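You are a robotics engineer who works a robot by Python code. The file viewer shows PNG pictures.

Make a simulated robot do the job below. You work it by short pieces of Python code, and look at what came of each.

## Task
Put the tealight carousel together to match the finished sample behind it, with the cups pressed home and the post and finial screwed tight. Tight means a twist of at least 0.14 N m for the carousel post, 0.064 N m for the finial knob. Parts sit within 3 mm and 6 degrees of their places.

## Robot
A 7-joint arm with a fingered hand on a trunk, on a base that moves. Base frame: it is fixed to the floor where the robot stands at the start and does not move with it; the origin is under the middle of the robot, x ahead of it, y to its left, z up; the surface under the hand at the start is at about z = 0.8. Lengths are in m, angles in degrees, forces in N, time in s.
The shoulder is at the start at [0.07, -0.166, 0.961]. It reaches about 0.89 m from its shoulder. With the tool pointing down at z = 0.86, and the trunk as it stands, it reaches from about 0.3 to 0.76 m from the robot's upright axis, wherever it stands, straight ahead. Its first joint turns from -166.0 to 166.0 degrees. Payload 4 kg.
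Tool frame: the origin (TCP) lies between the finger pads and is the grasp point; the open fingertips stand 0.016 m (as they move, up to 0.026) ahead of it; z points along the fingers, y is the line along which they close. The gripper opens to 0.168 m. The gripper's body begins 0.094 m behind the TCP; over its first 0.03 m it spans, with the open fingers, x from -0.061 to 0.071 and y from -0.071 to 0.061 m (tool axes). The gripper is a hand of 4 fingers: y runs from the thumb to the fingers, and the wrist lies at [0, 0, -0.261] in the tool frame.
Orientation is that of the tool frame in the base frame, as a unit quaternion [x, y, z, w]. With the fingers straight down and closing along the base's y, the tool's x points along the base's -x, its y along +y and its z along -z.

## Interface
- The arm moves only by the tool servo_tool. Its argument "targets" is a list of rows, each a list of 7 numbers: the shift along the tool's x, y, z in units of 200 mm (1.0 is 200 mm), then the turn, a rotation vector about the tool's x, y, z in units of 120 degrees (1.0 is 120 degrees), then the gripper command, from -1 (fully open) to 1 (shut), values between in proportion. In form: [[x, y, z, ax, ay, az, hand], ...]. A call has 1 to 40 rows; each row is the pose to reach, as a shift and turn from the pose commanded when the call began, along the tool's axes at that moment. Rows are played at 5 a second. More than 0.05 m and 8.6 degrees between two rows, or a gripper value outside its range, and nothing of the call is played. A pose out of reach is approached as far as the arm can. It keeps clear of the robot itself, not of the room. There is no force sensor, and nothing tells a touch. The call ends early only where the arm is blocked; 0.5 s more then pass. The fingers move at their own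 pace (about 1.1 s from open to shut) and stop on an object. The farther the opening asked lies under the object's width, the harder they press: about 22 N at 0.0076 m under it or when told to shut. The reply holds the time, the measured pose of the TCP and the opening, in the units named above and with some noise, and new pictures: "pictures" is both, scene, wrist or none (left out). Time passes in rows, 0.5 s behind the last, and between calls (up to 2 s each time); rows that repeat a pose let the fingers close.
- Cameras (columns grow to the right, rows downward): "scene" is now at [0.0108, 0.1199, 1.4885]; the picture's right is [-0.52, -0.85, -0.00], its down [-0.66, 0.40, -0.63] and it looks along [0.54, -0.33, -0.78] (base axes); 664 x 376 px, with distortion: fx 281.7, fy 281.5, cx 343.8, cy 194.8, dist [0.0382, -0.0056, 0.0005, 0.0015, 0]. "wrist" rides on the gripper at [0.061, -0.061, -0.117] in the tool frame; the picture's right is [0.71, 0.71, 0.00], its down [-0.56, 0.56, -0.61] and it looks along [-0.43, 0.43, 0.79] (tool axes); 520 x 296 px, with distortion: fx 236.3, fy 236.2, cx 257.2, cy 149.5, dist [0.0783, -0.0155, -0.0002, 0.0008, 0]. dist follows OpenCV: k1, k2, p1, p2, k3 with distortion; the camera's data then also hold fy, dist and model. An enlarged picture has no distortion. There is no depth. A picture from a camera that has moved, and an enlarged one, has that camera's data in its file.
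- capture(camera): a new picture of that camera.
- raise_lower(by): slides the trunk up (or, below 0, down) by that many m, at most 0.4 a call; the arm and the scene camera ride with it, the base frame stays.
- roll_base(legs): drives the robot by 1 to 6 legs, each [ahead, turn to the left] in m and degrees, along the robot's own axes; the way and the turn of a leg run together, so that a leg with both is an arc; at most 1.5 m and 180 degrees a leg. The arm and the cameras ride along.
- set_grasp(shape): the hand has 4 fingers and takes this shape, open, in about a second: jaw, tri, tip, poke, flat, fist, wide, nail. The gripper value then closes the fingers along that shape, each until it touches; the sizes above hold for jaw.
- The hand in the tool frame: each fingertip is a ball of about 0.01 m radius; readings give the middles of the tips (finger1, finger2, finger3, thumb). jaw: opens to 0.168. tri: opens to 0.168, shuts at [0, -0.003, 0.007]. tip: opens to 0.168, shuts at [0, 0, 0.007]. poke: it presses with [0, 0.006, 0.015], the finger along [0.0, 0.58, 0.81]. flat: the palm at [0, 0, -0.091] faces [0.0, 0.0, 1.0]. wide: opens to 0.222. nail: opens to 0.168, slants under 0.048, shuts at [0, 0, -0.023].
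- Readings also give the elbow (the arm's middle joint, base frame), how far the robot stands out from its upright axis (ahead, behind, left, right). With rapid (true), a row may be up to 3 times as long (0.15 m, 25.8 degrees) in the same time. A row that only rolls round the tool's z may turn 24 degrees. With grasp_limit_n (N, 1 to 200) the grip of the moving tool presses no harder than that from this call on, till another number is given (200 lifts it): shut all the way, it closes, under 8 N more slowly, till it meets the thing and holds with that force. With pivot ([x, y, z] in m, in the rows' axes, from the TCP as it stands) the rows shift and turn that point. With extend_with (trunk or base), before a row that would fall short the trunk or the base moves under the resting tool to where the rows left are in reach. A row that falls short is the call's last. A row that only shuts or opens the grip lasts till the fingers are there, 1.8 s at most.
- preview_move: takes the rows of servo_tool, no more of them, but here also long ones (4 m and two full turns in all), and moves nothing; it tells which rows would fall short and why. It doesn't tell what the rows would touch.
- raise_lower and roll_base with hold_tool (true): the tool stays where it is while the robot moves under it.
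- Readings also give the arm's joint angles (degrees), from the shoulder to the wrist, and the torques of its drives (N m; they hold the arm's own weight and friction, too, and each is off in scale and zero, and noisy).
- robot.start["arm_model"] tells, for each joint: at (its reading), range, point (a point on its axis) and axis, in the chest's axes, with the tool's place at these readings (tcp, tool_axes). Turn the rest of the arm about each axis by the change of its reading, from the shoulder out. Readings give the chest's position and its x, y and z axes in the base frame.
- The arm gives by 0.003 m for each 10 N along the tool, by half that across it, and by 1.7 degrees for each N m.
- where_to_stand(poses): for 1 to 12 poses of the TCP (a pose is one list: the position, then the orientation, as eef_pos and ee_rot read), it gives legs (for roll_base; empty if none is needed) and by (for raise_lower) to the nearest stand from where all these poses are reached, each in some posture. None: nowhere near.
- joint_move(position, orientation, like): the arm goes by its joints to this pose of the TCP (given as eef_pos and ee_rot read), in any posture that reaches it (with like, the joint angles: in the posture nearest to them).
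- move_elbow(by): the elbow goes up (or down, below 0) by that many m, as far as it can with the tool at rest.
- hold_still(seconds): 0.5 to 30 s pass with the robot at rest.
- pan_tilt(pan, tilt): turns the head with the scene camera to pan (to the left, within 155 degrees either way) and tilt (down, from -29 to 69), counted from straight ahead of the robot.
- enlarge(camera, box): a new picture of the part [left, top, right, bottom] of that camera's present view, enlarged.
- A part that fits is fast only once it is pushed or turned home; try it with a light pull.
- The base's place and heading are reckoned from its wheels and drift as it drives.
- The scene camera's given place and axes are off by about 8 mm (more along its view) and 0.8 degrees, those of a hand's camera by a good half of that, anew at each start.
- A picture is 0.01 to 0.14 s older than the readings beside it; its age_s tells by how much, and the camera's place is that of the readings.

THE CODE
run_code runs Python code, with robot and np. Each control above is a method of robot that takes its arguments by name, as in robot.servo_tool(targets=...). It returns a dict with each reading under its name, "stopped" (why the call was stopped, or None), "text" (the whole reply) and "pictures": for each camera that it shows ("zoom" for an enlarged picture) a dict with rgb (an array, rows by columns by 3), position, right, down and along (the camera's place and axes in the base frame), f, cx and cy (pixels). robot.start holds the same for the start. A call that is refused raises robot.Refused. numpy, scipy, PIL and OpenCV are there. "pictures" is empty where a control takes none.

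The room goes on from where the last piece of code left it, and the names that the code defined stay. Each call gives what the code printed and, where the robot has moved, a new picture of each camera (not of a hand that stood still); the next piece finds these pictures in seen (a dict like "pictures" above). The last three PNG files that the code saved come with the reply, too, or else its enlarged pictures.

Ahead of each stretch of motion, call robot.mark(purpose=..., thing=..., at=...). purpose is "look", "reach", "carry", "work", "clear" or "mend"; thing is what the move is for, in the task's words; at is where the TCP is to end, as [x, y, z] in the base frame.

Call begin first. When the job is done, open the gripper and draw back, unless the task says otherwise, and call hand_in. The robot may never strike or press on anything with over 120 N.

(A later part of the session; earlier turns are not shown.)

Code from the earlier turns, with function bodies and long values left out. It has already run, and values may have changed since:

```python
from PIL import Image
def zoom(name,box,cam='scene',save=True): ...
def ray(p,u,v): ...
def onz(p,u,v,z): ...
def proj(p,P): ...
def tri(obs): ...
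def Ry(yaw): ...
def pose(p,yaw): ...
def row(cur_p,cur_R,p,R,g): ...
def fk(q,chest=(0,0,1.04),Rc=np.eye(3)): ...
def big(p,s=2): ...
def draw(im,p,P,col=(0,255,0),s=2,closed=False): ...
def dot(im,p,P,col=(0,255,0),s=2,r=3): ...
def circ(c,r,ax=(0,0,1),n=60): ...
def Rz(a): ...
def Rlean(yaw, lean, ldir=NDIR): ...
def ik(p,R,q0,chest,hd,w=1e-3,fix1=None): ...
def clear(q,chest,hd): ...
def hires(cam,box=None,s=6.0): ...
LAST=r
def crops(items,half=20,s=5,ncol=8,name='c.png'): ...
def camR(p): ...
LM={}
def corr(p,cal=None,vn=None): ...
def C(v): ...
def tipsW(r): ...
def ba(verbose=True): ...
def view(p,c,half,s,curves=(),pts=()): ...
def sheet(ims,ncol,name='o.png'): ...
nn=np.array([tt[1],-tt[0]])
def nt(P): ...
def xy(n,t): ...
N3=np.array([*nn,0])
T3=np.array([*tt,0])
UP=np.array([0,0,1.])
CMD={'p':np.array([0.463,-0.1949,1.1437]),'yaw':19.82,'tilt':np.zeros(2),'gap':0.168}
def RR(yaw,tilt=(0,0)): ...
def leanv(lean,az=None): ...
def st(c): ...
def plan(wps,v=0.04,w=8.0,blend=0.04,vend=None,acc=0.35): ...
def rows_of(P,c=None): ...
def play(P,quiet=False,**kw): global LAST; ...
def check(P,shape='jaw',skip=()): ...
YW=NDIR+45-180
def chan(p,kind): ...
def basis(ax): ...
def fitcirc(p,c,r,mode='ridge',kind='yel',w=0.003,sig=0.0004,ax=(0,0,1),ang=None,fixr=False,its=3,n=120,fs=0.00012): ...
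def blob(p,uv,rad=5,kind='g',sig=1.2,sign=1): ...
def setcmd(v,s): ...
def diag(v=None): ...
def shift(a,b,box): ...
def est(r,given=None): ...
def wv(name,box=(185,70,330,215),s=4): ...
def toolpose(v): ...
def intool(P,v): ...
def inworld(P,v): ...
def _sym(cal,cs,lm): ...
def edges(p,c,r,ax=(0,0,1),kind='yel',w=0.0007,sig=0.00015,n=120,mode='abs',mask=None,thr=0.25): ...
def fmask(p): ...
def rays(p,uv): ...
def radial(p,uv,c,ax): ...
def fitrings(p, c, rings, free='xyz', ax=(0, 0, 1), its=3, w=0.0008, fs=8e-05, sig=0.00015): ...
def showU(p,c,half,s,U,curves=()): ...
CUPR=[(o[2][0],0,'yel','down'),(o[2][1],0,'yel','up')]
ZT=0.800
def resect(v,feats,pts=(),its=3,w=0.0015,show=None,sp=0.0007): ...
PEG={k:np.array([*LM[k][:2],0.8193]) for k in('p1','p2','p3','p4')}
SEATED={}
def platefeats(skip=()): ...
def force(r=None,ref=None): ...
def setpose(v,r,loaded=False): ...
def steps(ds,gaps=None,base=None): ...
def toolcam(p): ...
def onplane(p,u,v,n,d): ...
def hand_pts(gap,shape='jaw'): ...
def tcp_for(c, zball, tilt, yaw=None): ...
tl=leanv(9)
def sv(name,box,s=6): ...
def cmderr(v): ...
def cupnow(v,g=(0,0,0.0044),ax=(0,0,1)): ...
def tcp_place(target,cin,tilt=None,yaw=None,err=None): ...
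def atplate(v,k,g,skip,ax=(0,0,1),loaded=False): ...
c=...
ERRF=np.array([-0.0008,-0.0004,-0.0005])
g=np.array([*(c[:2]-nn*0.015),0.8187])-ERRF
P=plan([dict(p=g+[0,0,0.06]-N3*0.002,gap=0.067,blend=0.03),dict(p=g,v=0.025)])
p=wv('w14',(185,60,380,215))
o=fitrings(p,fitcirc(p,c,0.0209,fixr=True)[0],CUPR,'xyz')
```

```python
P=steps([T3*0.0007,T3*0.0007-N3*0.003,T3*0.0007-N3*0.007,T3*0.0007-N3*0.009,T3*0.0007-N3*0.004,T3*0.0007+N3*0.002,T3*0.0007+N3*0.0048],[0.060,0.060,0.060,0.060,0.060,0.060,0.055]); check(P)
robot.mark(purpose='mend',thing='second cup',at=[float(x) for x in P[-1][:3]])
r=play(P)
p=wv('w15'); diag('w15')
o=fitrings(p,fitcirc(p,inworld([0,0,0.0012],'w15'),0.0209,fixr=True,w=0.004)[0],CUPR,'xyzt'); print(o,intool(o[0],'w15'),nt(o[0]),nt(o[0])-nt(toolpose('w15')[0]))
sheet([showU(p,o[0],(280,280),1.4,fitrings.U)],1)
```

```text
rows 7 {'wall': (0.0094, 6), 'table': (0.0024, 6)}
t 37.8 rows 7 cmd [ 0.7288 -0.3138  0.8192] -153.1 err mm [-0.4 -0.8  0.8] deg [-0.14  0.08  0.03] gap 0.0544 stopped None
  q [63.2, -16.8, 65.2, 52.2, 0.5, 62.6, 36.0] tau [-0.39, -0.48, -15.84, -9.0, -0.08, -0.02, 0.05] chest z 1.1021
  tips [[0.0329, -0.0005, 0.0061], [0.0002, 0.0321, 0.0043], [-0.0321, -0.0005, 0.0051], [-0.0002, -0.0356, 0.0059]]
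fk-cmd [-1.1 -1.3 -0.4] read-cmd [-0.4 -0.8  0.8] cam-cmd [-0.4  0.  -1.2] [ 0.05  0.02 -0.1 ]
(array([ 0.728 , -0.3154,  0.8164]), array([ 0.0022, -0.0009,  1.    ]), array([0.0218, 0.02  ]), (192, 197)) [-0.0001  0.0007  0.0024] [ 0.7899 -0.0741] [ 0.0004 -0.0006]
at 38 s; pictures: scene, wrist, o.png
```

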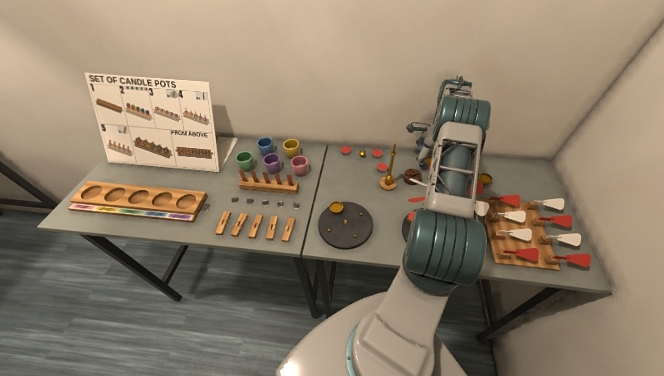

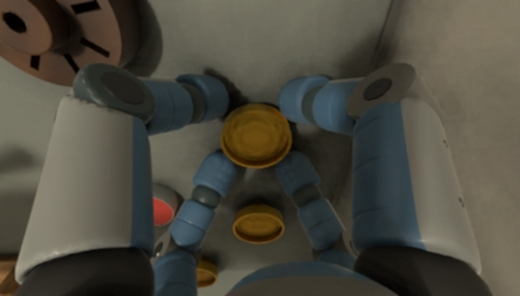

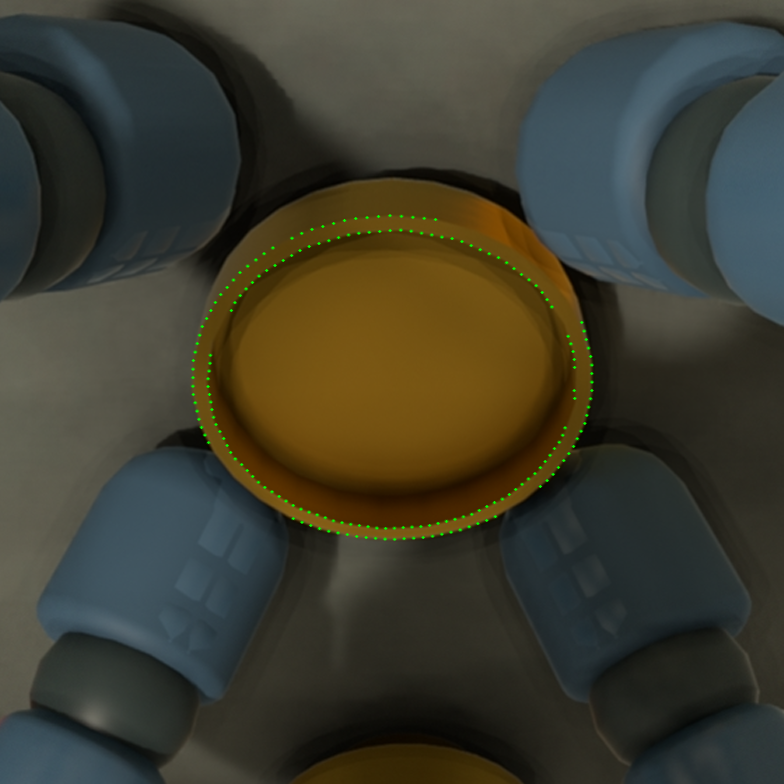

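```python
d=N3*0.0003-T3*0.0005-UP*0.0006
P=steps([d,d,d,d,d+UP*0.004,d+UP*0.014,d+UP*0.028-N3*0.002],[0.048,0.042,0.036,0.036,0.036,0.036,0.036]); check(P)
robot.mark(purpose='carry',thing='second cup',at=[float(x) for x in P[-1][:3]])
r=play(P,grasp_limit_n=15)
p=wv('w16'); diag('w16')
cc=cupnow('w16',(0,0,0.002)); cin=intool(cc,'w16')
sheet([showU(p,cc,(280,280),1.4,fitrings.U)],1)
```

```text
rows 7 {'wall': (0.0096, 0), 'table': (0.0018, 3)}
t 40.1 rows 7 cmd [ 0.727  -0.3137  0.8466] -153.1 err mm [-0.2 -1.2 -0.6] deg [-0.25  0.06  0.14] gap 0.0439 stopped None
  q [63.2, -16.6, 61.7, 53.2, 0.6, 65.1, 35.8] tau [-0.17, 0.16, -16.34, -9.17, -0.11, 0.14, 0.0] chest z 1.1035
  tips [[0.0276, -0.0001, 0.0056], [0.0, 0.0269, 0.0052], [-0.0276, 0.0001, 0.0052], [0.0002, -0.0277, 0.0051]]
fk-cmd [-1.5 -1.3  0.8] read-cmd [-0.2 -1.2 -0.6] cam-cmd [-0.5 -1.1 -0.5] [ 0.04 -0.08 -0.05]
cup [ 0.7253 -0.3157  0.8454] in tool [-0.0007 -0.0001  0.001 ] axis deg [0.7 0.5] (125, 131)
at 40 s; pictures: scene, wrist, o.png
```

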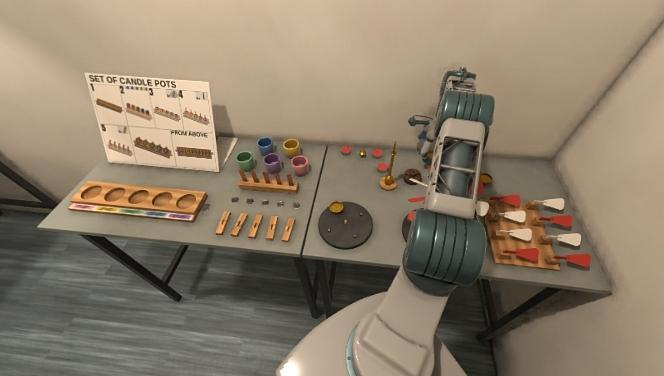

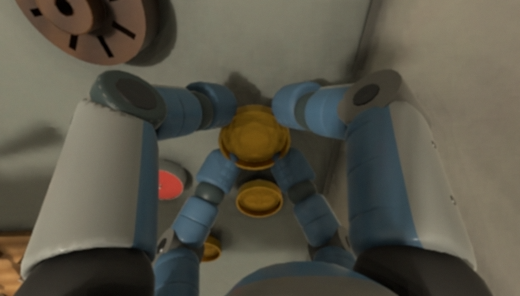

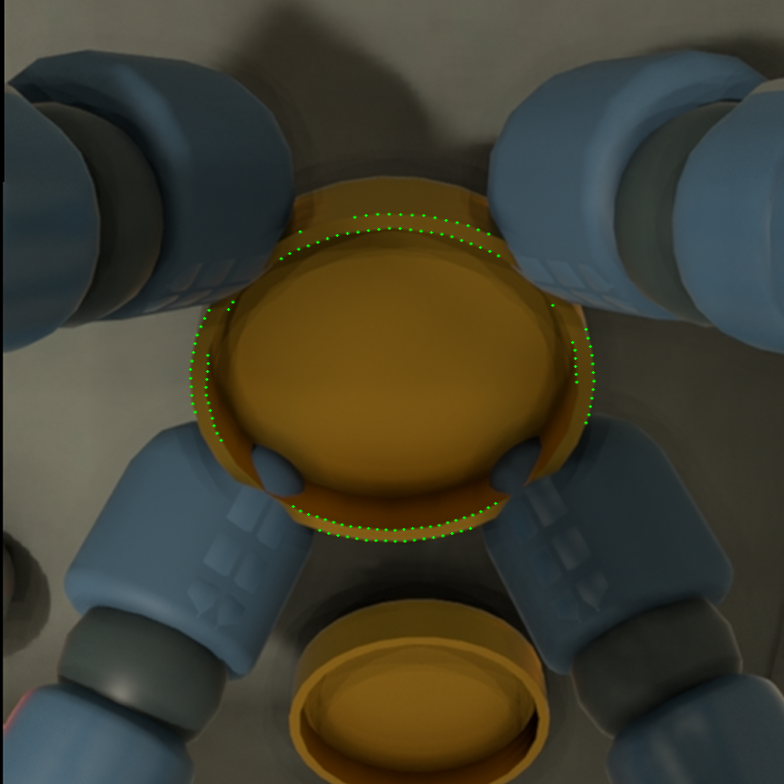

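```python
ERRP=np.array([-0.0016,-0.0007,-0.0007])
h=tcp_place([*PEG['p2'][:2],0.8193+0.0177+0.004],cin)
P=plan([dict(d=np.array([0,0,0.08])-N3*0.012,blend=0.05),dict(p=[0.70,-0.225,1.055],blend=0.07),dict(p=[0.60,-0.05,1.045],blend=0.07),dict(p=h+[0.003,0.003,0.07],blend=0.04),dict(p=h,v=0.025)])
check(P)
robot.mark(purpose='carry',thing='second cup',at=[float(x) for x in h])
r=play(P); REF=LAST
cc=atplate('w17','p2',cin,['p2','p3','p4'])
```

```text
rows 19 {'wall': (0.0145, 0), 'table': (0.0259, 18), 'sample': (0.0465, 13), 'post': (0.0367, 10)}
t 44.4 rows 19 cmd [ 0.5467 -0.012   0.8427] -153.1 err mm [-0.5 -0.1 -0.2] deg [-0.25  0.06  0.14] gap 0.0439 stopped None
  q [62.4, -55.6, 20.1, 131.4, 0.2, 28.7, 76.0] tau [-0.31, -0.17, -8.77, -5.78, -0.01, -0.05, 0.04] chest z 1.1039
  tips [[0.0276, -0.0001, 0.0056], [0.0, 0.0269, 0.0052], [-0.0276, 0.0001, 0.0052], [0.0002, -0.0277, 0.0051]]
fk-cmd [-1.9  0.6 -0.1] read-cmd [-0.5 -0.1 -0.2] cam-cmd [-0.2 -0.  -0.9] [-0.   -0.05 -0.06]
resect w17 [ 0.26 -0.35 -0.63] [-0.01  0.01  0.01] inl 80 of 80 [20, 19, 24, 17]
cup [ 0.5453 -0.0122  0.8405] in tool [-0.0004 -0.0001  0.001 ] axis deg [0.7 0.3] (132, 134)
offset mm [ 0.8   0.76 21.17] cmderr [-1.1 -0.1 -1.3]
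at 44 s; pictures: scene, wrist, o.png
```

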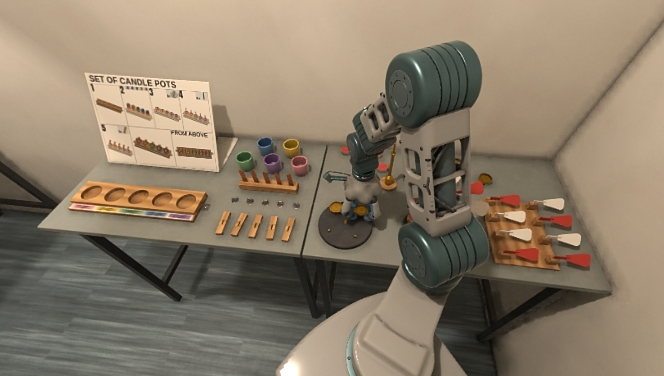

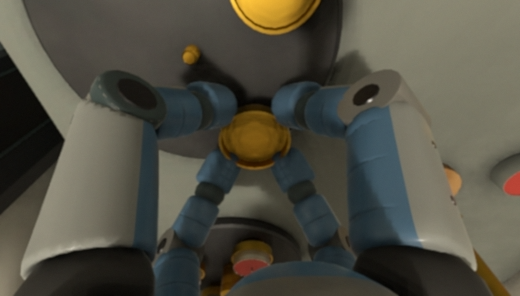

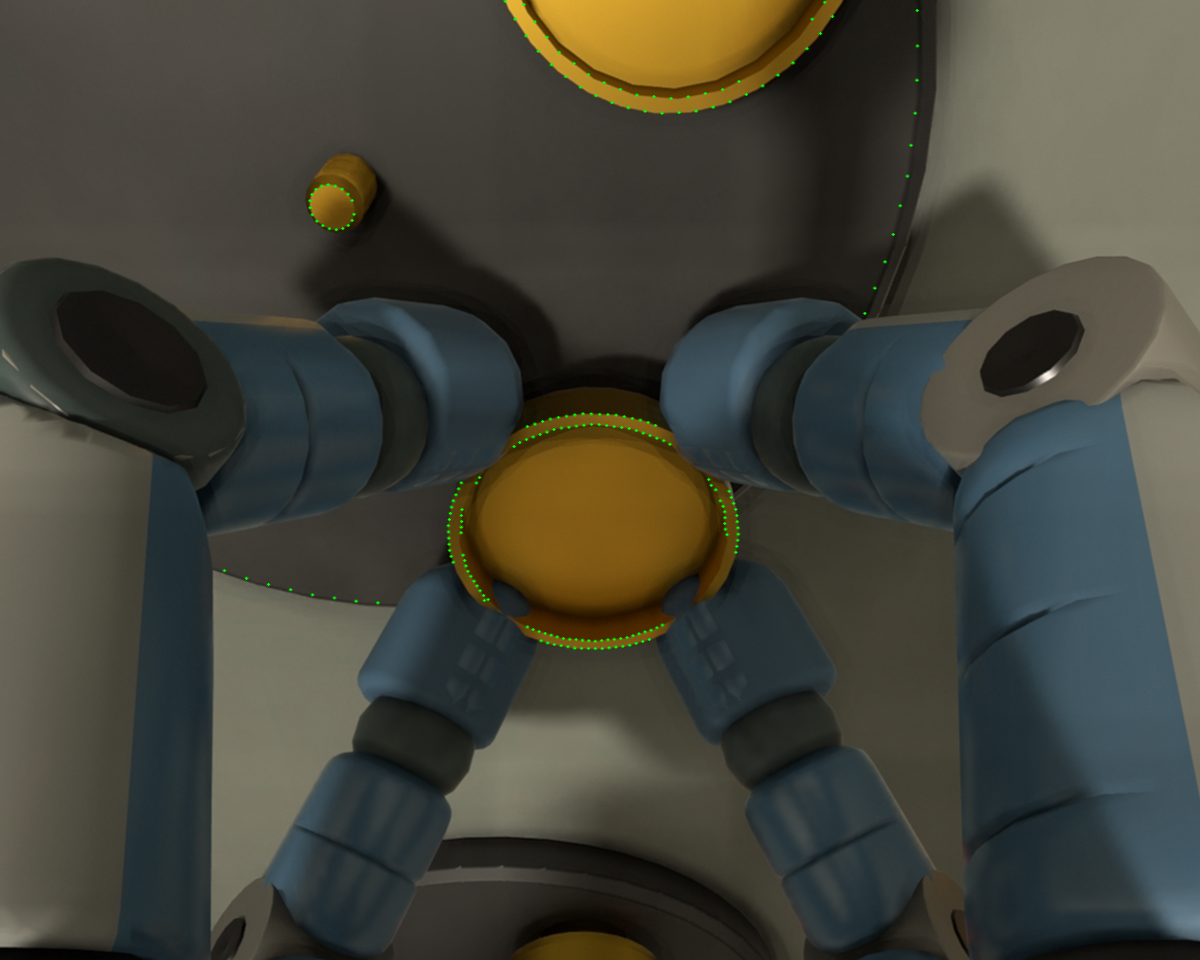

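```python
def press(cc,k,extra=0.009):
    global ZSEAT
    bot=cc-cupnow.ax*0.0177; d=np.array([*(PEG[k][:2]-bot[:2]),0]); drop=cc[2]-0.8289; ZSEAT=CMD['p'][2]-drop
    gapz=bot[2]-0.8193
    zs=[0.3*gapz,0.8*gapz,gapz+0.0025,gapz+0.0055,drop+0.001,drop+0.005,drop+extra]
    P=steps([d*min(1,0.75+0.25*i)-UP*z for i,z in enumerate(zs)])
    robot.mark(purpose='work',thing='cup (press home)',at=[float(x) for x in P[-1][:3]])
    play(P); print('force',force(ref=REF))
def pull(up=0.0015):
    dz=ZSEAT+up-CMD['p'][2]
    robot.mark(purpose='work',thing='cup (light pull)',at=[float(CMD['p'][0]),float(CMD['p'][1]),float(ZSEAT+up)])
    play(steps([dz*0.45,dz*0.8,dz])); print('force',force(ref=REF))
press(cc,'p2')
cc=atplate('w18','p2',cin-[0,0,0.0015],['p2','p3','p4'],loaded=True)
if abs(cc[2]-0.8289)<0.0006:
    pull(); cc=atplate('w19','p2',cin,['p2','p3','p4'],loaded=True)
```

```text
t 46.1 rows 7 cmd [ 0.5461 -0.0127  0.8221] -153.1 err mm [-0.9  0.1  6.2] deg [-0.22 -0.05  0.03] gap 0.0436 stopped None
  q [62.3, -55.2, 22.8, 131.6, 0.2, 25.7, 75.7] tau [-0.53, 0.41, -4.32, -2.62, -0.11, -0.32, 0.02] chest z 1.104
  tips [[0.0265, 0.0003, 0.0051], [0.0, 0.0269, 0.0052], [-0.0276, 0.0001, 0.0052], [0.0002, -0.0277, 0.0051]]
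force [ 0.6  0.2 15.6]
fk-cmd [-2.  -0.4  6.6] read-cmd [-0.9  0.1  6.2] cam-cmd [ 0.4 -0.1 -0.8] [-0.   -0.04  0.01]
resect w18 [ 0.17 -0.08 -0.04] [-0.02  0.01  0.03] inl 79 of 80 [20, 16, 25, 19]
cup [ 0.5445 -0.013   0.8288] in tool [-0.0005 -0.0003 -0.0007] axis deg [0.1 0.2] (160, 161)
offset mm [-0.02 -0.04  9.5 ] cmderr [-1.1 -0.3  5.9]
t 46.9 rows 3 cmd [ 0.5461 -0.0127  0.8326] -153.1 err mm [-1.1 -0.7 -2.6] deg [-0.28  0.17  0.03] gap 0.0431 stopped None
  q [62.2, -55.1, 22.0, 131.8, 0.2, 26.3, 75.8] tau [-0.29, 0.25, -9.8, -6.2, -0.02, 0.14, 0.02] chest z 1.1012
  tips [[0.0265, 0.0003, 0.0051], [0.0, 0.0269, 0.0052], [-0.0276, 0.0001, 0.0052], [-0.0003, -0.029, 0.0051]]
force [ 0.3  0.4 -3.9]
fk-cmd [-1.1 -0.4 -3.8] read-cmd [-1.1 -0.7 -2.6] cam-cmd [ 0.6 -0.4  0.8] [ 0.04 -0.04 -0.01]
resect w19 [-0.28  0.35  0.2 ] [-0.02  0.03  0.04] inl 79 of 81 [22, 17, 24, 18]
cup [ 0.5445 -0.013   0.8288] in tool [-0.0005 -0.0003  0.0012] axis deg [0.1 0.2] (126, 128)
offset mm [-0.01 -0.04  9.5 ] cmderr [-1.  -0.3 -2.6]
at 47 s; pictures: scene, wrist, o.png
```

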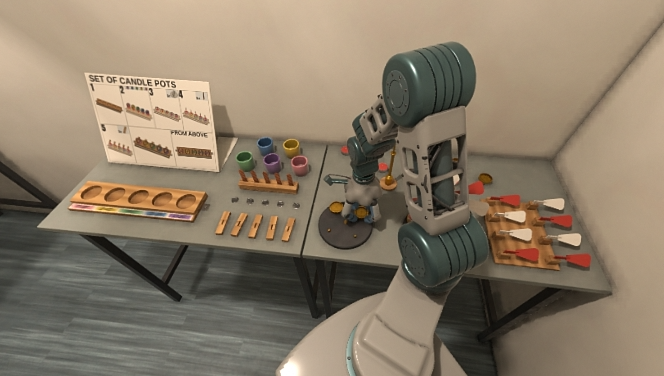

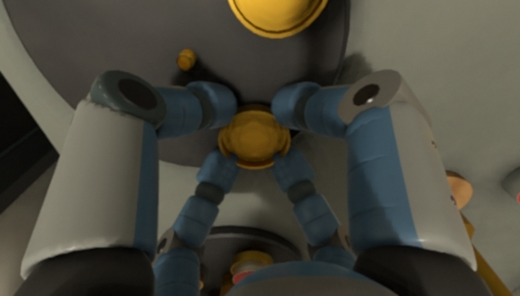

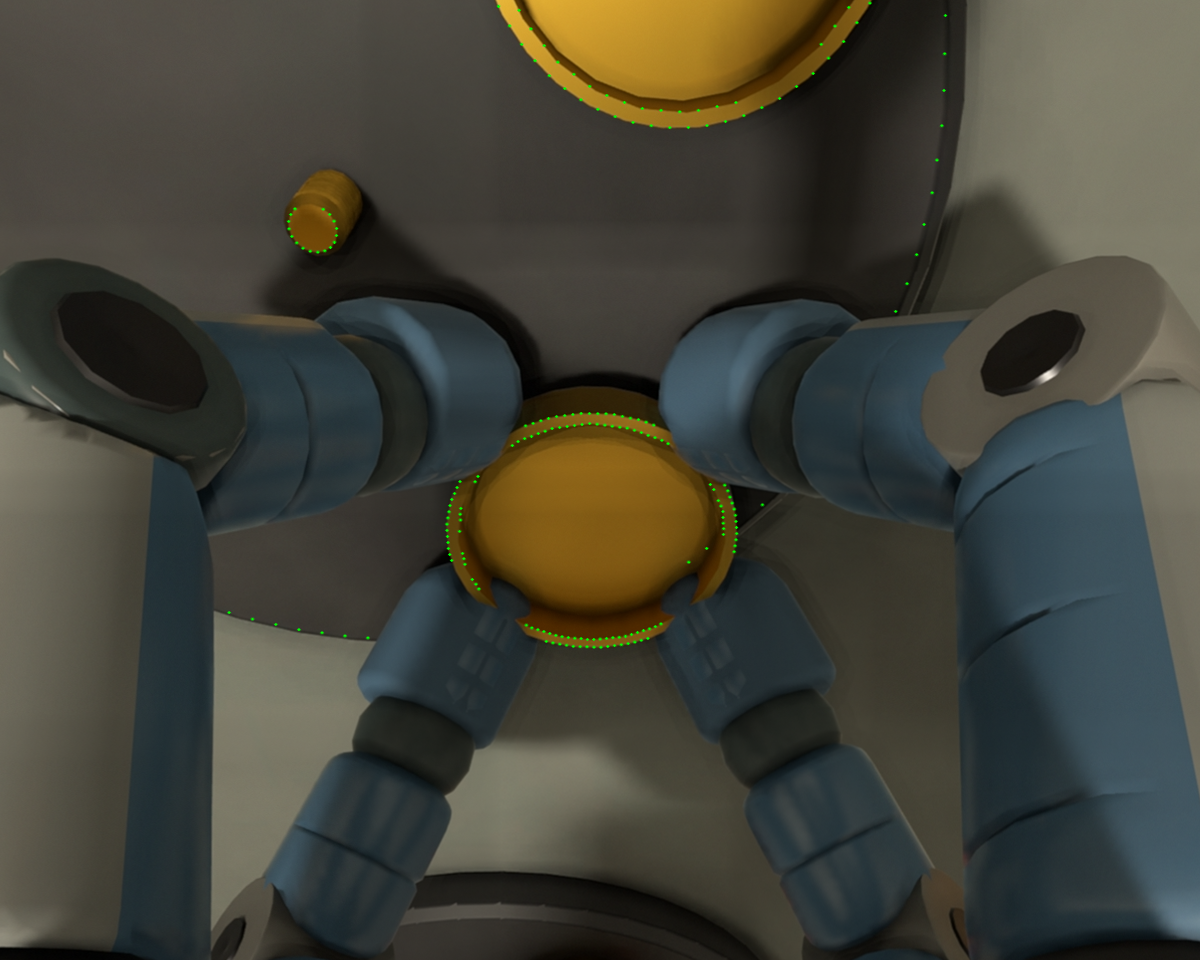

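```python
SEATED['p2']=np.array([*PEG['p2'][:2],0.8289])
def after(P0,wps,**kw):
    keep=dict(CMD); s=P0[-1]; CMD.update(p=s[:3].copy(),yaw=s[3],tilt=s[4:6].copy(),gap=s[6]); P=plan(wps,**kw); CMD.update(keep); return np.vstack([P0,P])
c=np.array([0.7007,-0.4031,0.8168]); g=np.array([c[0],c[1],0.8183])-ERRF
P=after(steps([-0.0012,-0.001],[0.046,0.055]),[dict(d=[0,0,0.07],blend=0.04),dict(p=[0.60,-0.08,1.04],blend=0.07),dict(p=[0.675,-0.25,1.04],blend=0.07),dict(p=g+[-0.006,0.008,0.09],blend=0.04),dict(p=g+[0,0,0.03]-N3*0.001,v=0.03)])
check(P); print(robot.preview_move(targets=rows_of(np.vstack([P,steps([-0.03],base=P[-1])])))['text'])
ch=LAST['chest position']
for z in(0.82,0.91): q,e=ik(np.array([*g[:2],z]),RR(YW),np.array([60,0,60,40,0,70,30.]),ch,19.85); print(q,e,clear(q,ch,19.85))
```

```text
rows 21 {'wall': (0.0088, 20), 'table': (0.0146, 0), 'sample': (0.0276, 6), 'post': (0.028, 10)}
every row is in reach
fingertips at the last pose, as now bent (base frame): [[0.724, -0.391, 0.814], [0.712, -0.427, 0.814], [0.675, -0.416, 0.814], [0.687, -0.377, 0.814]]
[58.6477 -1.0885 75.4805 31.9587 -0.0024 72.5705 25.3613] 0.0024436652759257135 {'sample': 0.023, 'post': 0.149, 'mine': 0.09}
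[58.3288 -0.6687 69.7859 24.8838 -0.0256 85.3383 25.2846] 0.006624053914031178 {'sample': 0.044, 'post': 0.175, 'mine': 0.089}
at 47 s; pictures: scene, wrist
```

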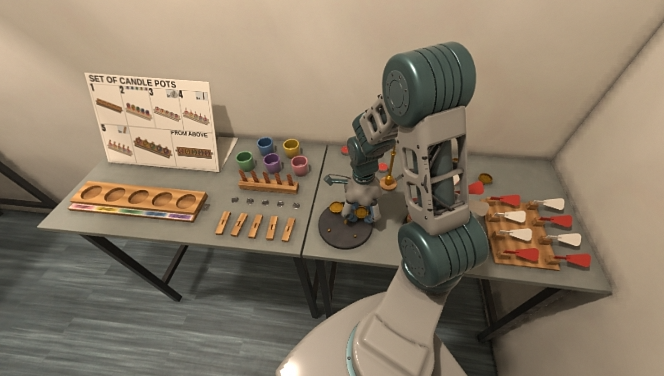

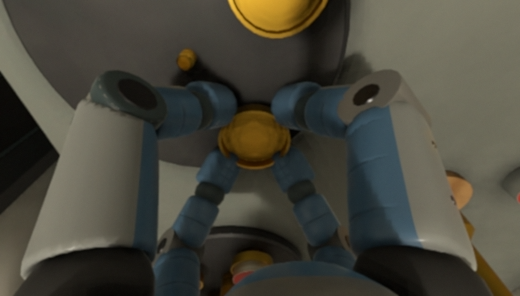

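```python
robot.mark(purpose='clear',thing='second cup',at=[0.5461,-0.0127,0.90])
robot.mark(purpose='reach',thing='third cup',at=[float(x) for x in g])
r=play(P,grasp_limit_n=15)
def see_cup(v,c):
    p=wv(v,(180,50,340,215)); diag(v)
    o=fitrings(p,fitcirc(p,c,0.0209,fixr=True)[0],CUPR,'xyz'); print(o[0],o[3],'vs',((o[0]-c)*1e3).round(1),'cmderr',(cmderr(v)*1e3).round(1))
    sheet([showU(p,o[0],(300,300),1.2,fitrings.U)],1); return o[0]
c=see_cup('w20',c)
print(clear(np.array(LAST['joint angles']),LAST['chest position'],19.85))
```

```text
t 52.0 rows 21 cmd [ 0.7005 -0.4024  0.8488] -153.1 err mm [-2.  -0.5 -1.4] deg [-0.16  0.2   0.14] gap 0.0552 stopped None
  q [63.6, -7.6, 71.4, 34.5, 0.9, 74.1, 26.1] tau [0.41, -0.32, -16.15, -9.72, 0.08, 0.07, -0.02] chest z 1.1027
  tips [[0.0369, -0.0005, 0.0059], [-0.0001, 0.0374, 0.0065], [-0.0361, 0.0001, 0.007], [0.0004, -0.0361, 0.0054]]
fk-cmd [-2.2 -0.8 -1.1] read-cmd [-2.  -0.5 -1.4] cam-cmd [-0.8  0.3  0.7] [-0.01 -0.04 -0.05]
[ 0.7    -0.4033  0.8165] (219, 219) vs [-0.7 -0.2 -0.3] cmderr [-2.5 -0.5 -0.9]
{'sample': 0.04, 'post': 0.166, 'mine': 0.103}
at 52 s; pictures: scene, wrist, o.png
```

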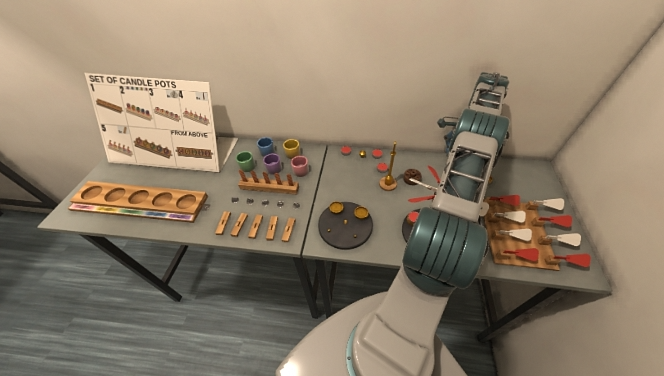

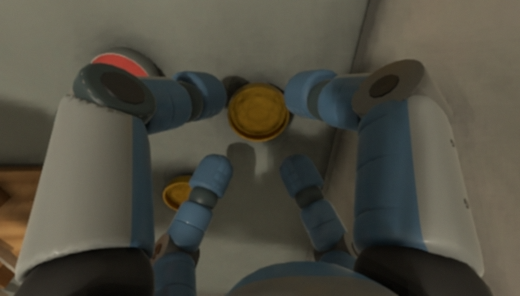

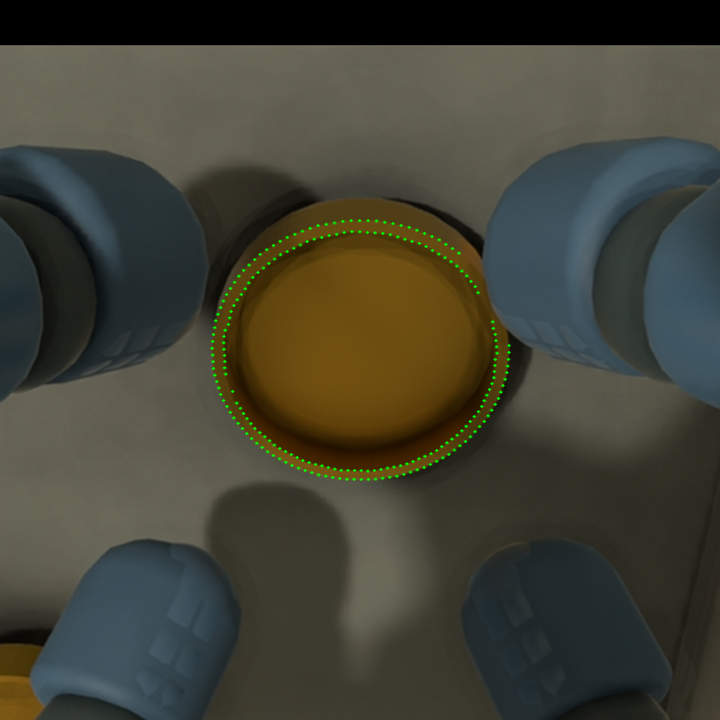

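```python
def pick_cup(c,v,thing,dz=0.0018):
    g=np.array([c[0],c[1],c[2]+dz])-cmderr(v)
    P=plan([dict(p=g+[0,0,0.012],blend=0.008),dict(p=g)],v=0.015)
    P=np.vstack([P,steps([0,0,0,0,0.004,0.014,UP*0.028-N3*0.002],[0.049,0.043,0.036,0.036,0.036,0.036,0.036],P[-1])]); check(P)
    robot.mark(purpose='reach',thing=thing,at=[float(x) for x in g])
    play(P,grasp_limit_n=15)
pick_cup(c,'w20','third cup')
p=wv('w21'); cc=cupnow('w21',(0,0,0.0015)); cin=intool(cc,'w21')
sheet([showU(p,cc,(280,280),1.2,fitrings.U)],1,'a.png')
if LAST['finger_gap']>0.041:
    ERRP=np.array([-0.0012,-0.0002,-0.0010])
    h=tcp_place([*PEG['p3'][:2],0.8193+0.0177+0.004],cin)
    P=plan([dict(d=np.array([-0.012,0.02,0.08]),blend=0.05),dict(p=[0.675,-0.25,1.055],blend=0.07),dict(p=[0.57,-0.04,1.05],blend=0.07),dict(p=h+[0.006,0.004,0.08],blend=0.04),dict(p=h,v=0.025)])
    check(P); print(robot.preview_move(targets=rows_of(P))['text'])
    robot.mark(purpose='carry',thing='third cup',at=[float(x) for x in h])
    r=play(P); REF=LAST
    cc=atplate('w22','p3',cin,['p3'])
```

```text
rows 11 {'wall': (0.0068, 2), 'table': (0.0024, 3)}
t 55.4 rows 11 cmd [ 0.7006 -0.4022  0.8472] -153.1 err mm [-0.7 -0.3  1.1] deg [-0.28  0.17  0.14] gap 0.0498 stopped None
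  q [65.3, -9.9, 72.2, 33.2, 1.1, 74.5, 26.5] tau [-0.77, -0.11, -16.56, -9.54, -0.17, 0.18, 0.07] chest z 1.1044
  tips [[0.0292, 0.0001, 0.0042], [-0.0005, 0.0282, 0.0039], [-0.0281, 0.0002, 0.0046], [0.0002, -0.03, 0.0042]]
cup [ 0.6995 -0.4025  0.8458] in tool [ 0.0002 -0.0003  0.0023] axis deg [ 0.6 -0.6] (123, 131)
rows 22 {'wall': (0.0125, 0), 'table': (0.0275, 21), 'post': (0.0409, 10)}
every row is in reach
fingertips at the last pose, as now bent (base frame): [[0.498, 0.034, 0.84], [0.485, -0.004, 0.84], [0.447, 0.008, 0.839], [0.459, 0.048, 0.84]]
t 60.2 rows 22 cmd [0.4732 0.0219 0.8443] -153.1 err mm [-0.6  1.1 -2. ] deg [-0.08 -0.14 -0.11] gap 0.0478 stopped None
  q [76.5, -84.1, 17.4, 136.0, 0.1, 26.7, 90.6] tau [0.18, 0.21, -8.13, -5.48, -0.17, -0.03, 0.01] chest z 1.1041
  tips [[0.0292, 0.0001, 0.0042], [-0.0006, 0.0267, 0.0042], [-0.0281, 0.0002, 0.0046], [0.0008, -0.0294, 0.0047]]
fk-cmd [-0.4 -0.1 -1.4] read-cmd [-0.6  1.1 -2. ] cam-cmd [-0.3  0.1 -0.3] [0.07 0.09 0.09]
resect w22 [ 0.24  0.23 -0.57] [-0.07  0.02  0.03] inl 79 of 82 [18, 16, 0, 14, 12, 12, 10]
cup [0.4731 0.0237 0.8398] in tool [ 0.0007 -0.0007  0.0021] axis deg [-0.1  0.7] (130, 134)
offset mm [ 1.09  1.64 20.45] cmderr [-0.4  0.8 -2.4]
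at 60 s; pictures: scene, wrist, a.png, o.png
```

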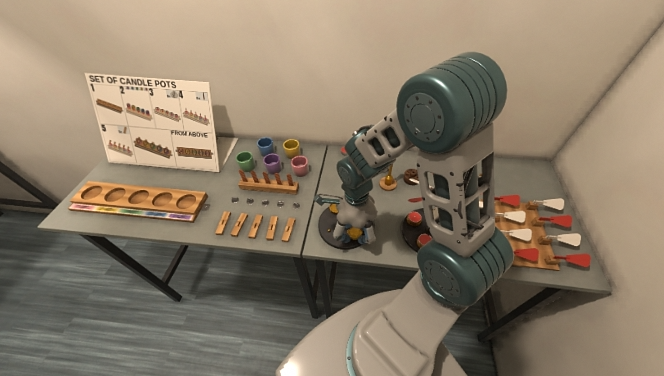

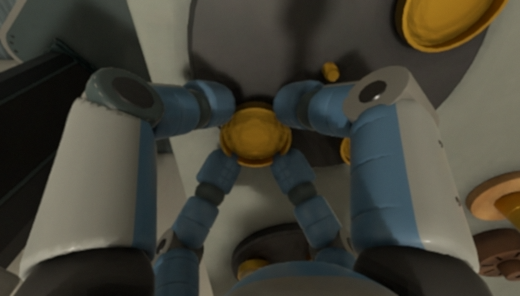

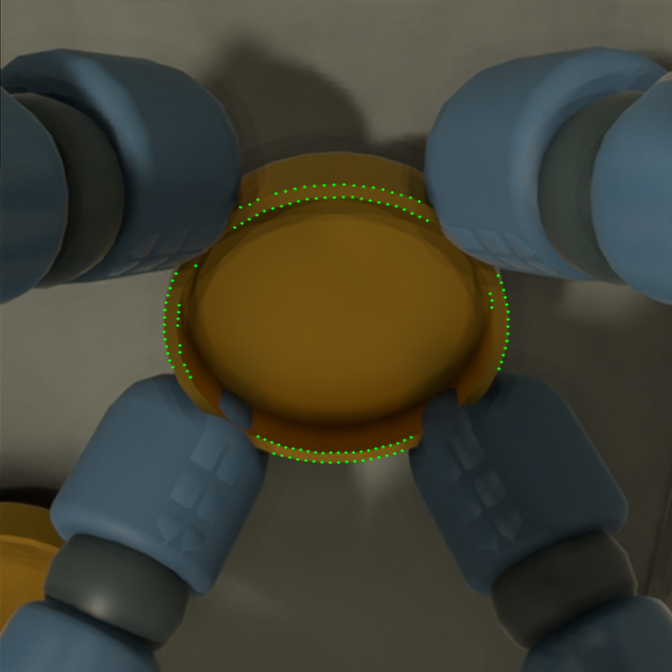

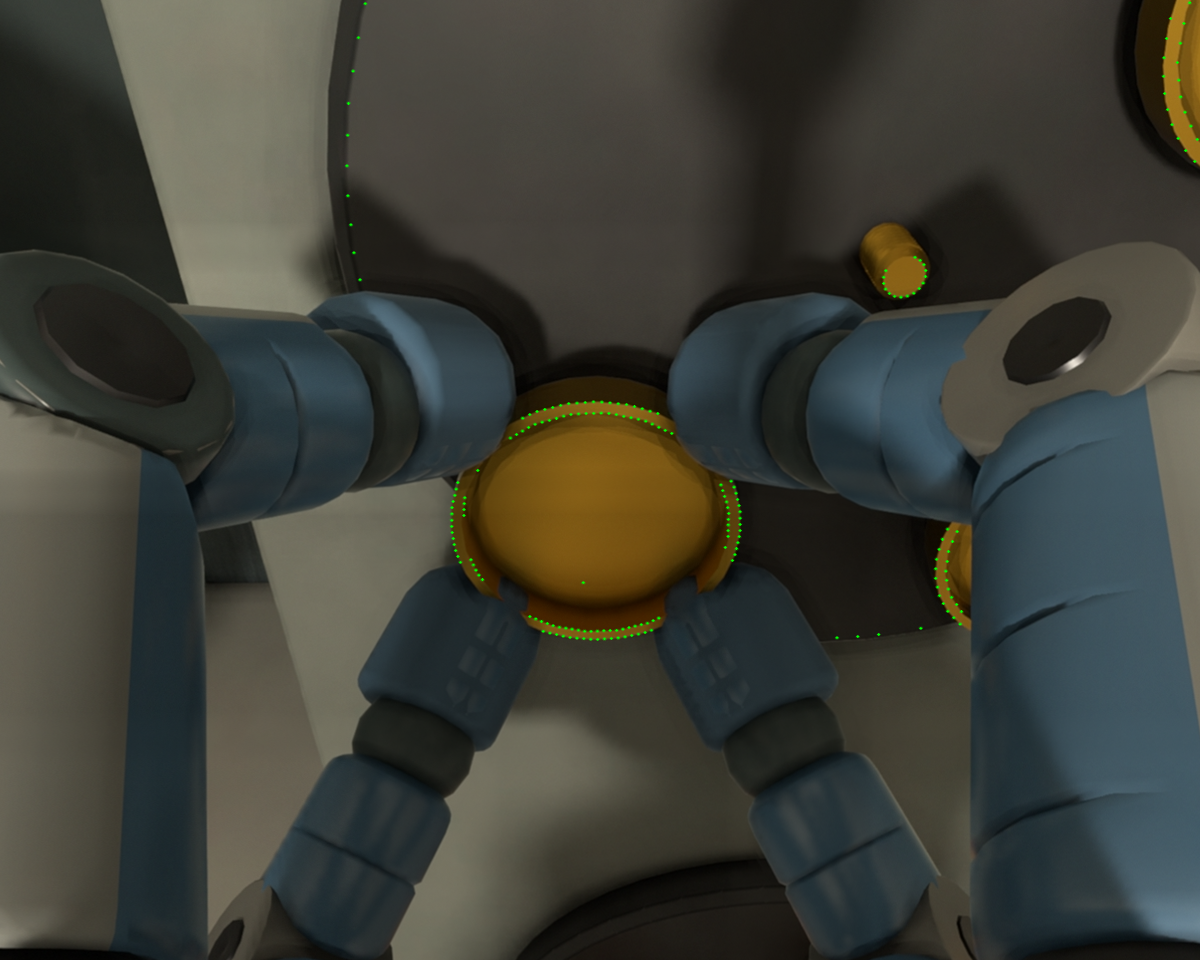

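```python
press(cc,'p3')
cc=atplate('w23','p3',cin-[0,0,0.0015],['p3'],loaded=True)
if abs(cc[2]-0.8289)<0.0006:
    pull(); cc=atplate('w24','p3',cin,['p3'],loaded=True)
```

```text
t 61.9 rows 7 cmd [0.472  0.0205 0.8244] -153.1 err mm [0.1 0.4 5.5] deg [ 0.05 -0.22 -0.  ] gap 0.0478 stopped None
  q [76.4, -83.8, 19.9, 136.5, 0.1, 23.5, 90.4] tau [-0.37, 0.42, -4.48, -2.19, -0.13, -0.06, -0.05] chest z 1.1028
  tips [[0.0292, 0.0001, 0.0042], [-0.0006, 0.0267, 0.0042], [-0.028, -0.0005, 0.0035], [0.0008, -0.0294, 0.0047]]
force [ 1.6  0.1 13.1]
fk-cmd [0.2 0.4 4.3] read-cmd [0.1 0.4 5.5] cam-cmd [-1.2 -1.  -0.1] [ 0.03 -0.05  0.01]
resect w23 [-0.13  0.38  0.27] [-0.01  0.    0.  ] inl 40 of 48 [16, 10, 0, 5, 0, 9, 8]
cup [0.4719 0.0219 0.8289] in tool [ 0.0009 -0.0007  0.0006] axis deg [-0.   0.1] (138, 142)
offset mm [-0.05 -0.19  9.59] cmderr [-0.5  0.3  5. ]
t 62.8 rows 3 cmd [0.472  0.0205 0.8349] -153.1 err mm [-0.5 -0.2 -1.4] deg [ 0.05 -0.22 -0.  ] gap 0.0475 stopped None
  q [76.4, -83.8, 18.6, 136.9, 0.1, 24.4, 90.4] tau [0.59, 0.5, -7.3, -3.96, 0.04, 0.83, -0.03] chest z 1.1044
  tips [[0.0287, 0.0007, 0.0044], [-0.0006, 0.0267, 0.0042], [-0.0271, 0.0005, 0.0039], [0.0008, -0.0294, 0.0047]]
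force [2.3 1.8 0.2]
fk-cmd [-1.1  0.8  0.1] read-cmd [-0.5 -0.2 -1.4] cam-cmd [-0.1 -0.7 -0.6] [-0.   -0.02  0.03]
resect w24 [-0.25  0.18 -0.24] [-0.   -0.01  0.01] inl 53 of 62 [15, 16, 0, 9, 4, 6, 12]
cup [0.4716 0.0218 0.8316] in tool [ 0.0011 -0.0008  0.0021] axis deg [ 0.2 -0. ] (134, 136)
offset mm [-0.34 -0.26 12.28] cmderr [-1.1  0.1 -1.2]
at 63 s; pictures: scene, wrist, o.png
```

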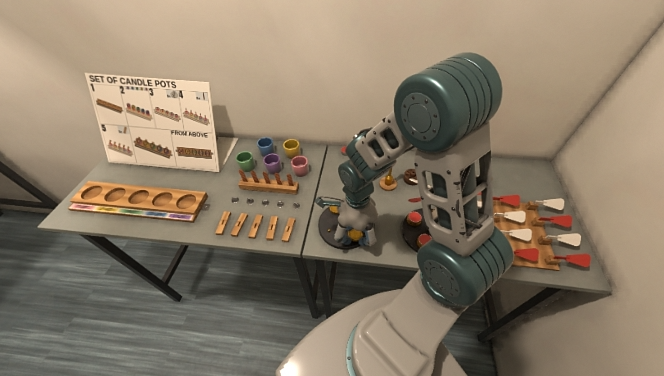

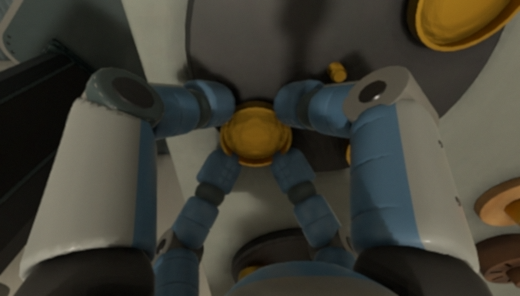

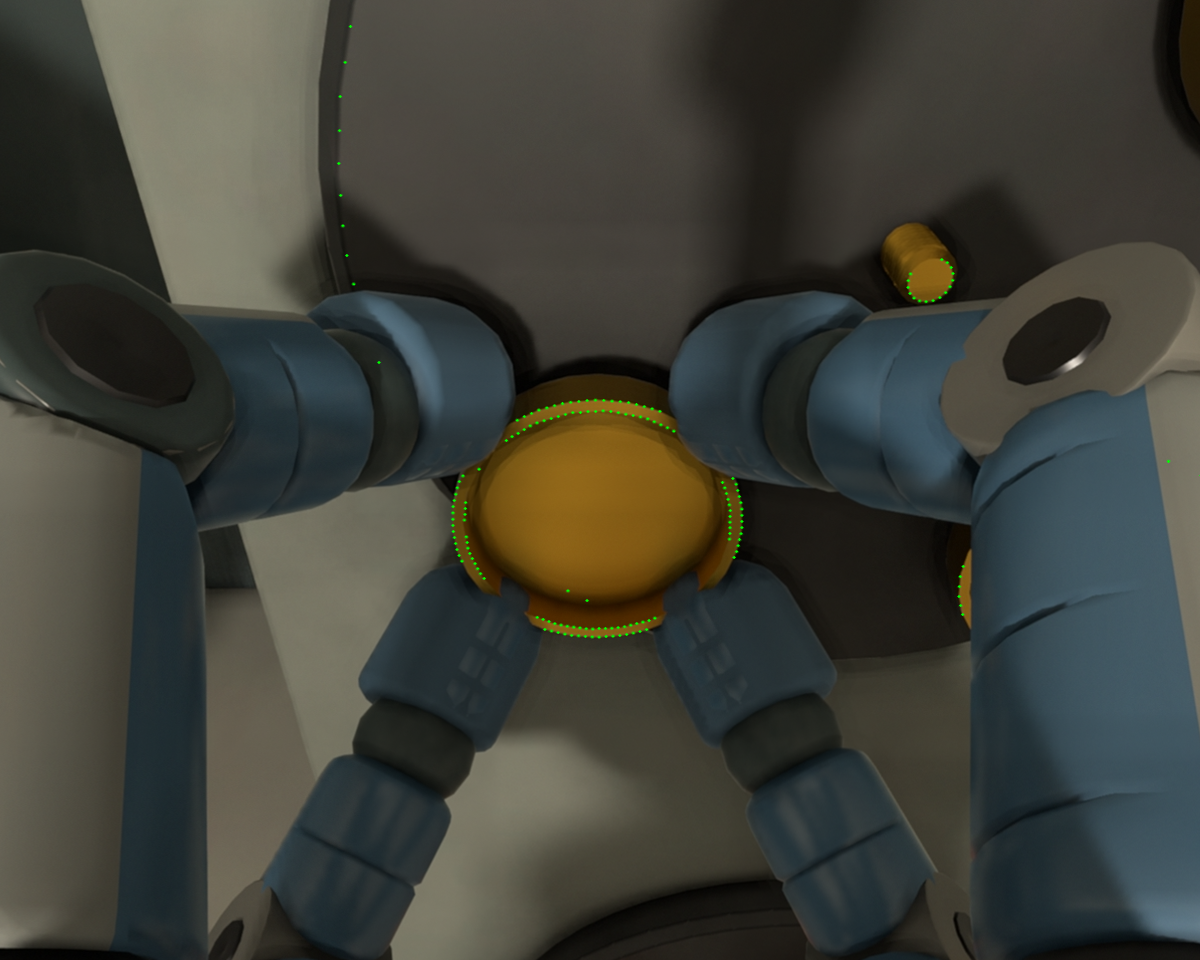

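```python
d=np.array([0.0002,0.0002,0])
P=steps([d+UP*z for z in(0.004,0.008,0.009,0.006,0.002,-0.002,-0.006,-0.010,-0.0135,-0.016)])
robot.mark(purpose='mend',thing='third cup (press home again)',at=[float(x) for x in P[-1][:3]])
play(P,grasp_limit_n=20); print(force(ref=REF))
cc=atplate('w25','p3',cin-[0,0,0.002],['p3'],loaded=True)
```

```text
t 65.1 rows 10 cmd [0.4722 0.0207 0.8189] -153.1 err mm [-0.7  2.4 10. ] deg [ 0.13 -0.56 -0.11] gap 0.0494 stopped None
  q [75.8, -83.2, 20.0, 137.0, 0.1, 22.6, 90.4] tau [-0.37, 0.11, -0.8, 1.49, 0.33, 0.07, -0.04] chest z 1.1046
  tips [[0.028, 0.0005, 0.0024], [0.0005, 0.0268, 0.0026], [-0.0271, 0.0005, 0.0039], [-0.0005, -0.0291, 0.0035]]
[ 4.   1.1 25.3]
fk-cmd [ 0.1  0.8 10. ] read-cmd [-0.7  2.4 10. ] cam-cmd [-0.3 -0.5 -1.3] [ 0.05 -0.02 -0.06]
resect w25 [ 0.03 -0.79 -0.6 ] [-0.01  0.02  0.01] inl 40 of 48 [17, 9, 0, 4, 0, 11, 7]
cup [0.4719 0.0219 0.8288] in tool [ 0.0005 -0.0005 -0.0012] axis deg [-0.   0.1] (140, 142)
offset mm [-0.03 -0.11  9.52] cmderr [-0.5  0.6  8.7]
at 65 s; pictures: scene, wrist, o.png
```

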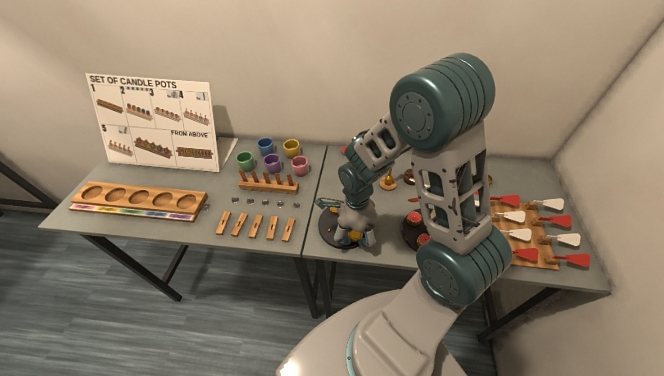

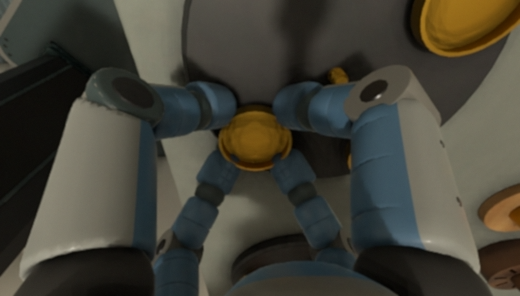

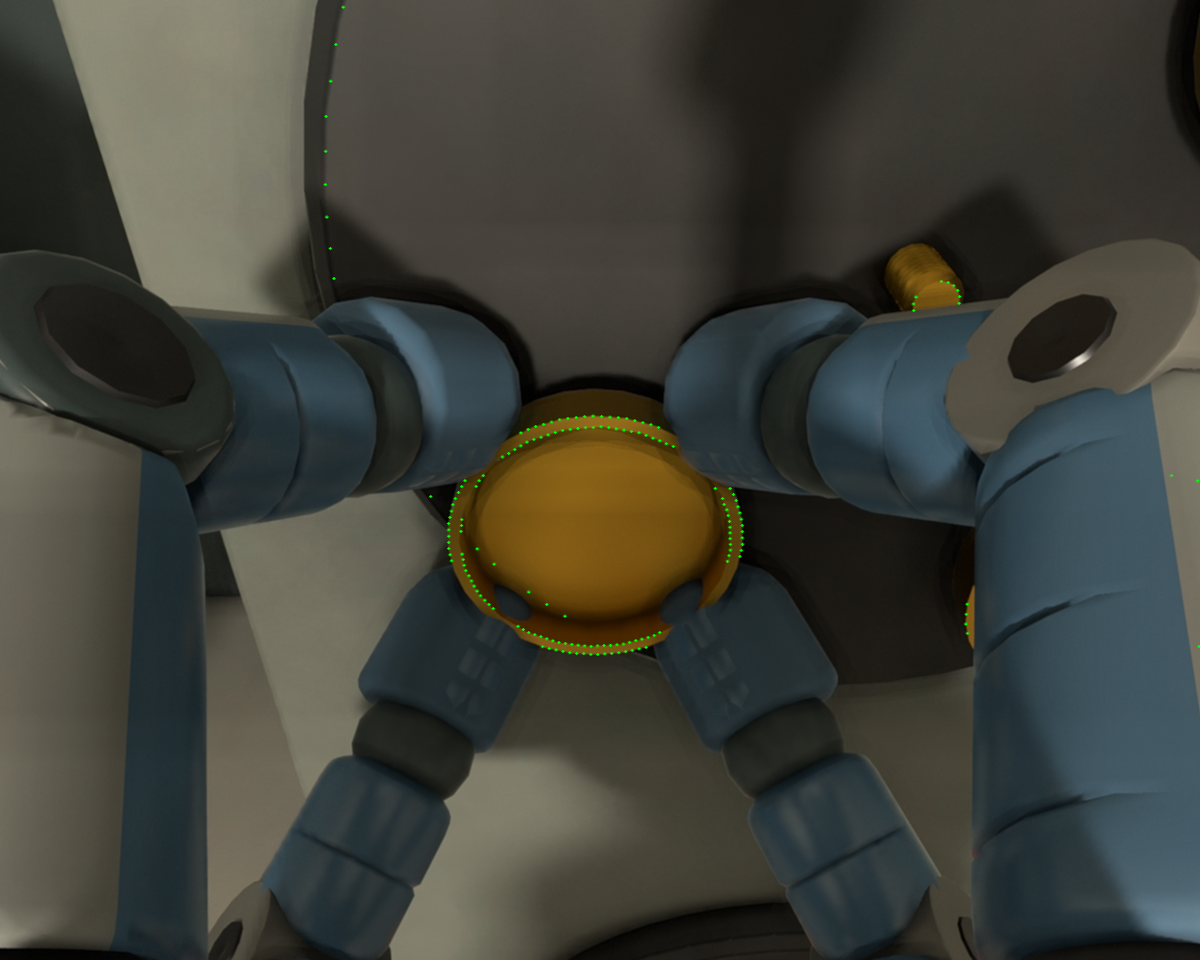

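```python
ZSEAT=0.8310
pull(0.0014); cc=atplate('w26','p3',cin-[0,0,0.001],['p3'],loaded=True)
```

```text
t 66.0 rows 3 cmd [0.4722 0.0207 0.8324] -153.1 err mm [ 0.6 -0.  -2.1] deg [ 0.    0.   -0.11] gap 0.0487 stopped None
  q [75.7, -82.9, 19.2, 137.2, 0.0, 23.4, 90.3] tau [0.82, 1.51, -8.7, -4.89, 1.19, 0.8, -0.07] chest z 1.1028
  tips [[0.0282, 0.0, 0.0036], [0.0005, 0.0268, 0.0026], [-0.028, 0.0008, 0.0037], [0.0007, -0.0288, 0.0045]]
force [ 0.3  4.  -4. ]
fk-cmd [ 0.  -0.6 -2.8] read-cmd [ 0.6 -0.  -2.1] cam-cmd [-0.9 -0.1 -0.4] [ 0.03 -0.05 -0.  ]
resect w26 [-0.31  0.7  -0.35] [-0.01 -0.02  0.  ] inl 42 of 48 [16, 11, 0, 7, 0, 6, 8]
cup [0.472  0.0219 0.8288] in tool [ 0.0005 -0.0007  0.0006] axis deg [0.  0.1] (128, 129)
offset mm [ 0.02 -0.13  9.52] cmderr [-0.4  0.4 -3. ]
at 66 s; pictures: scene, wrist, o.png
```

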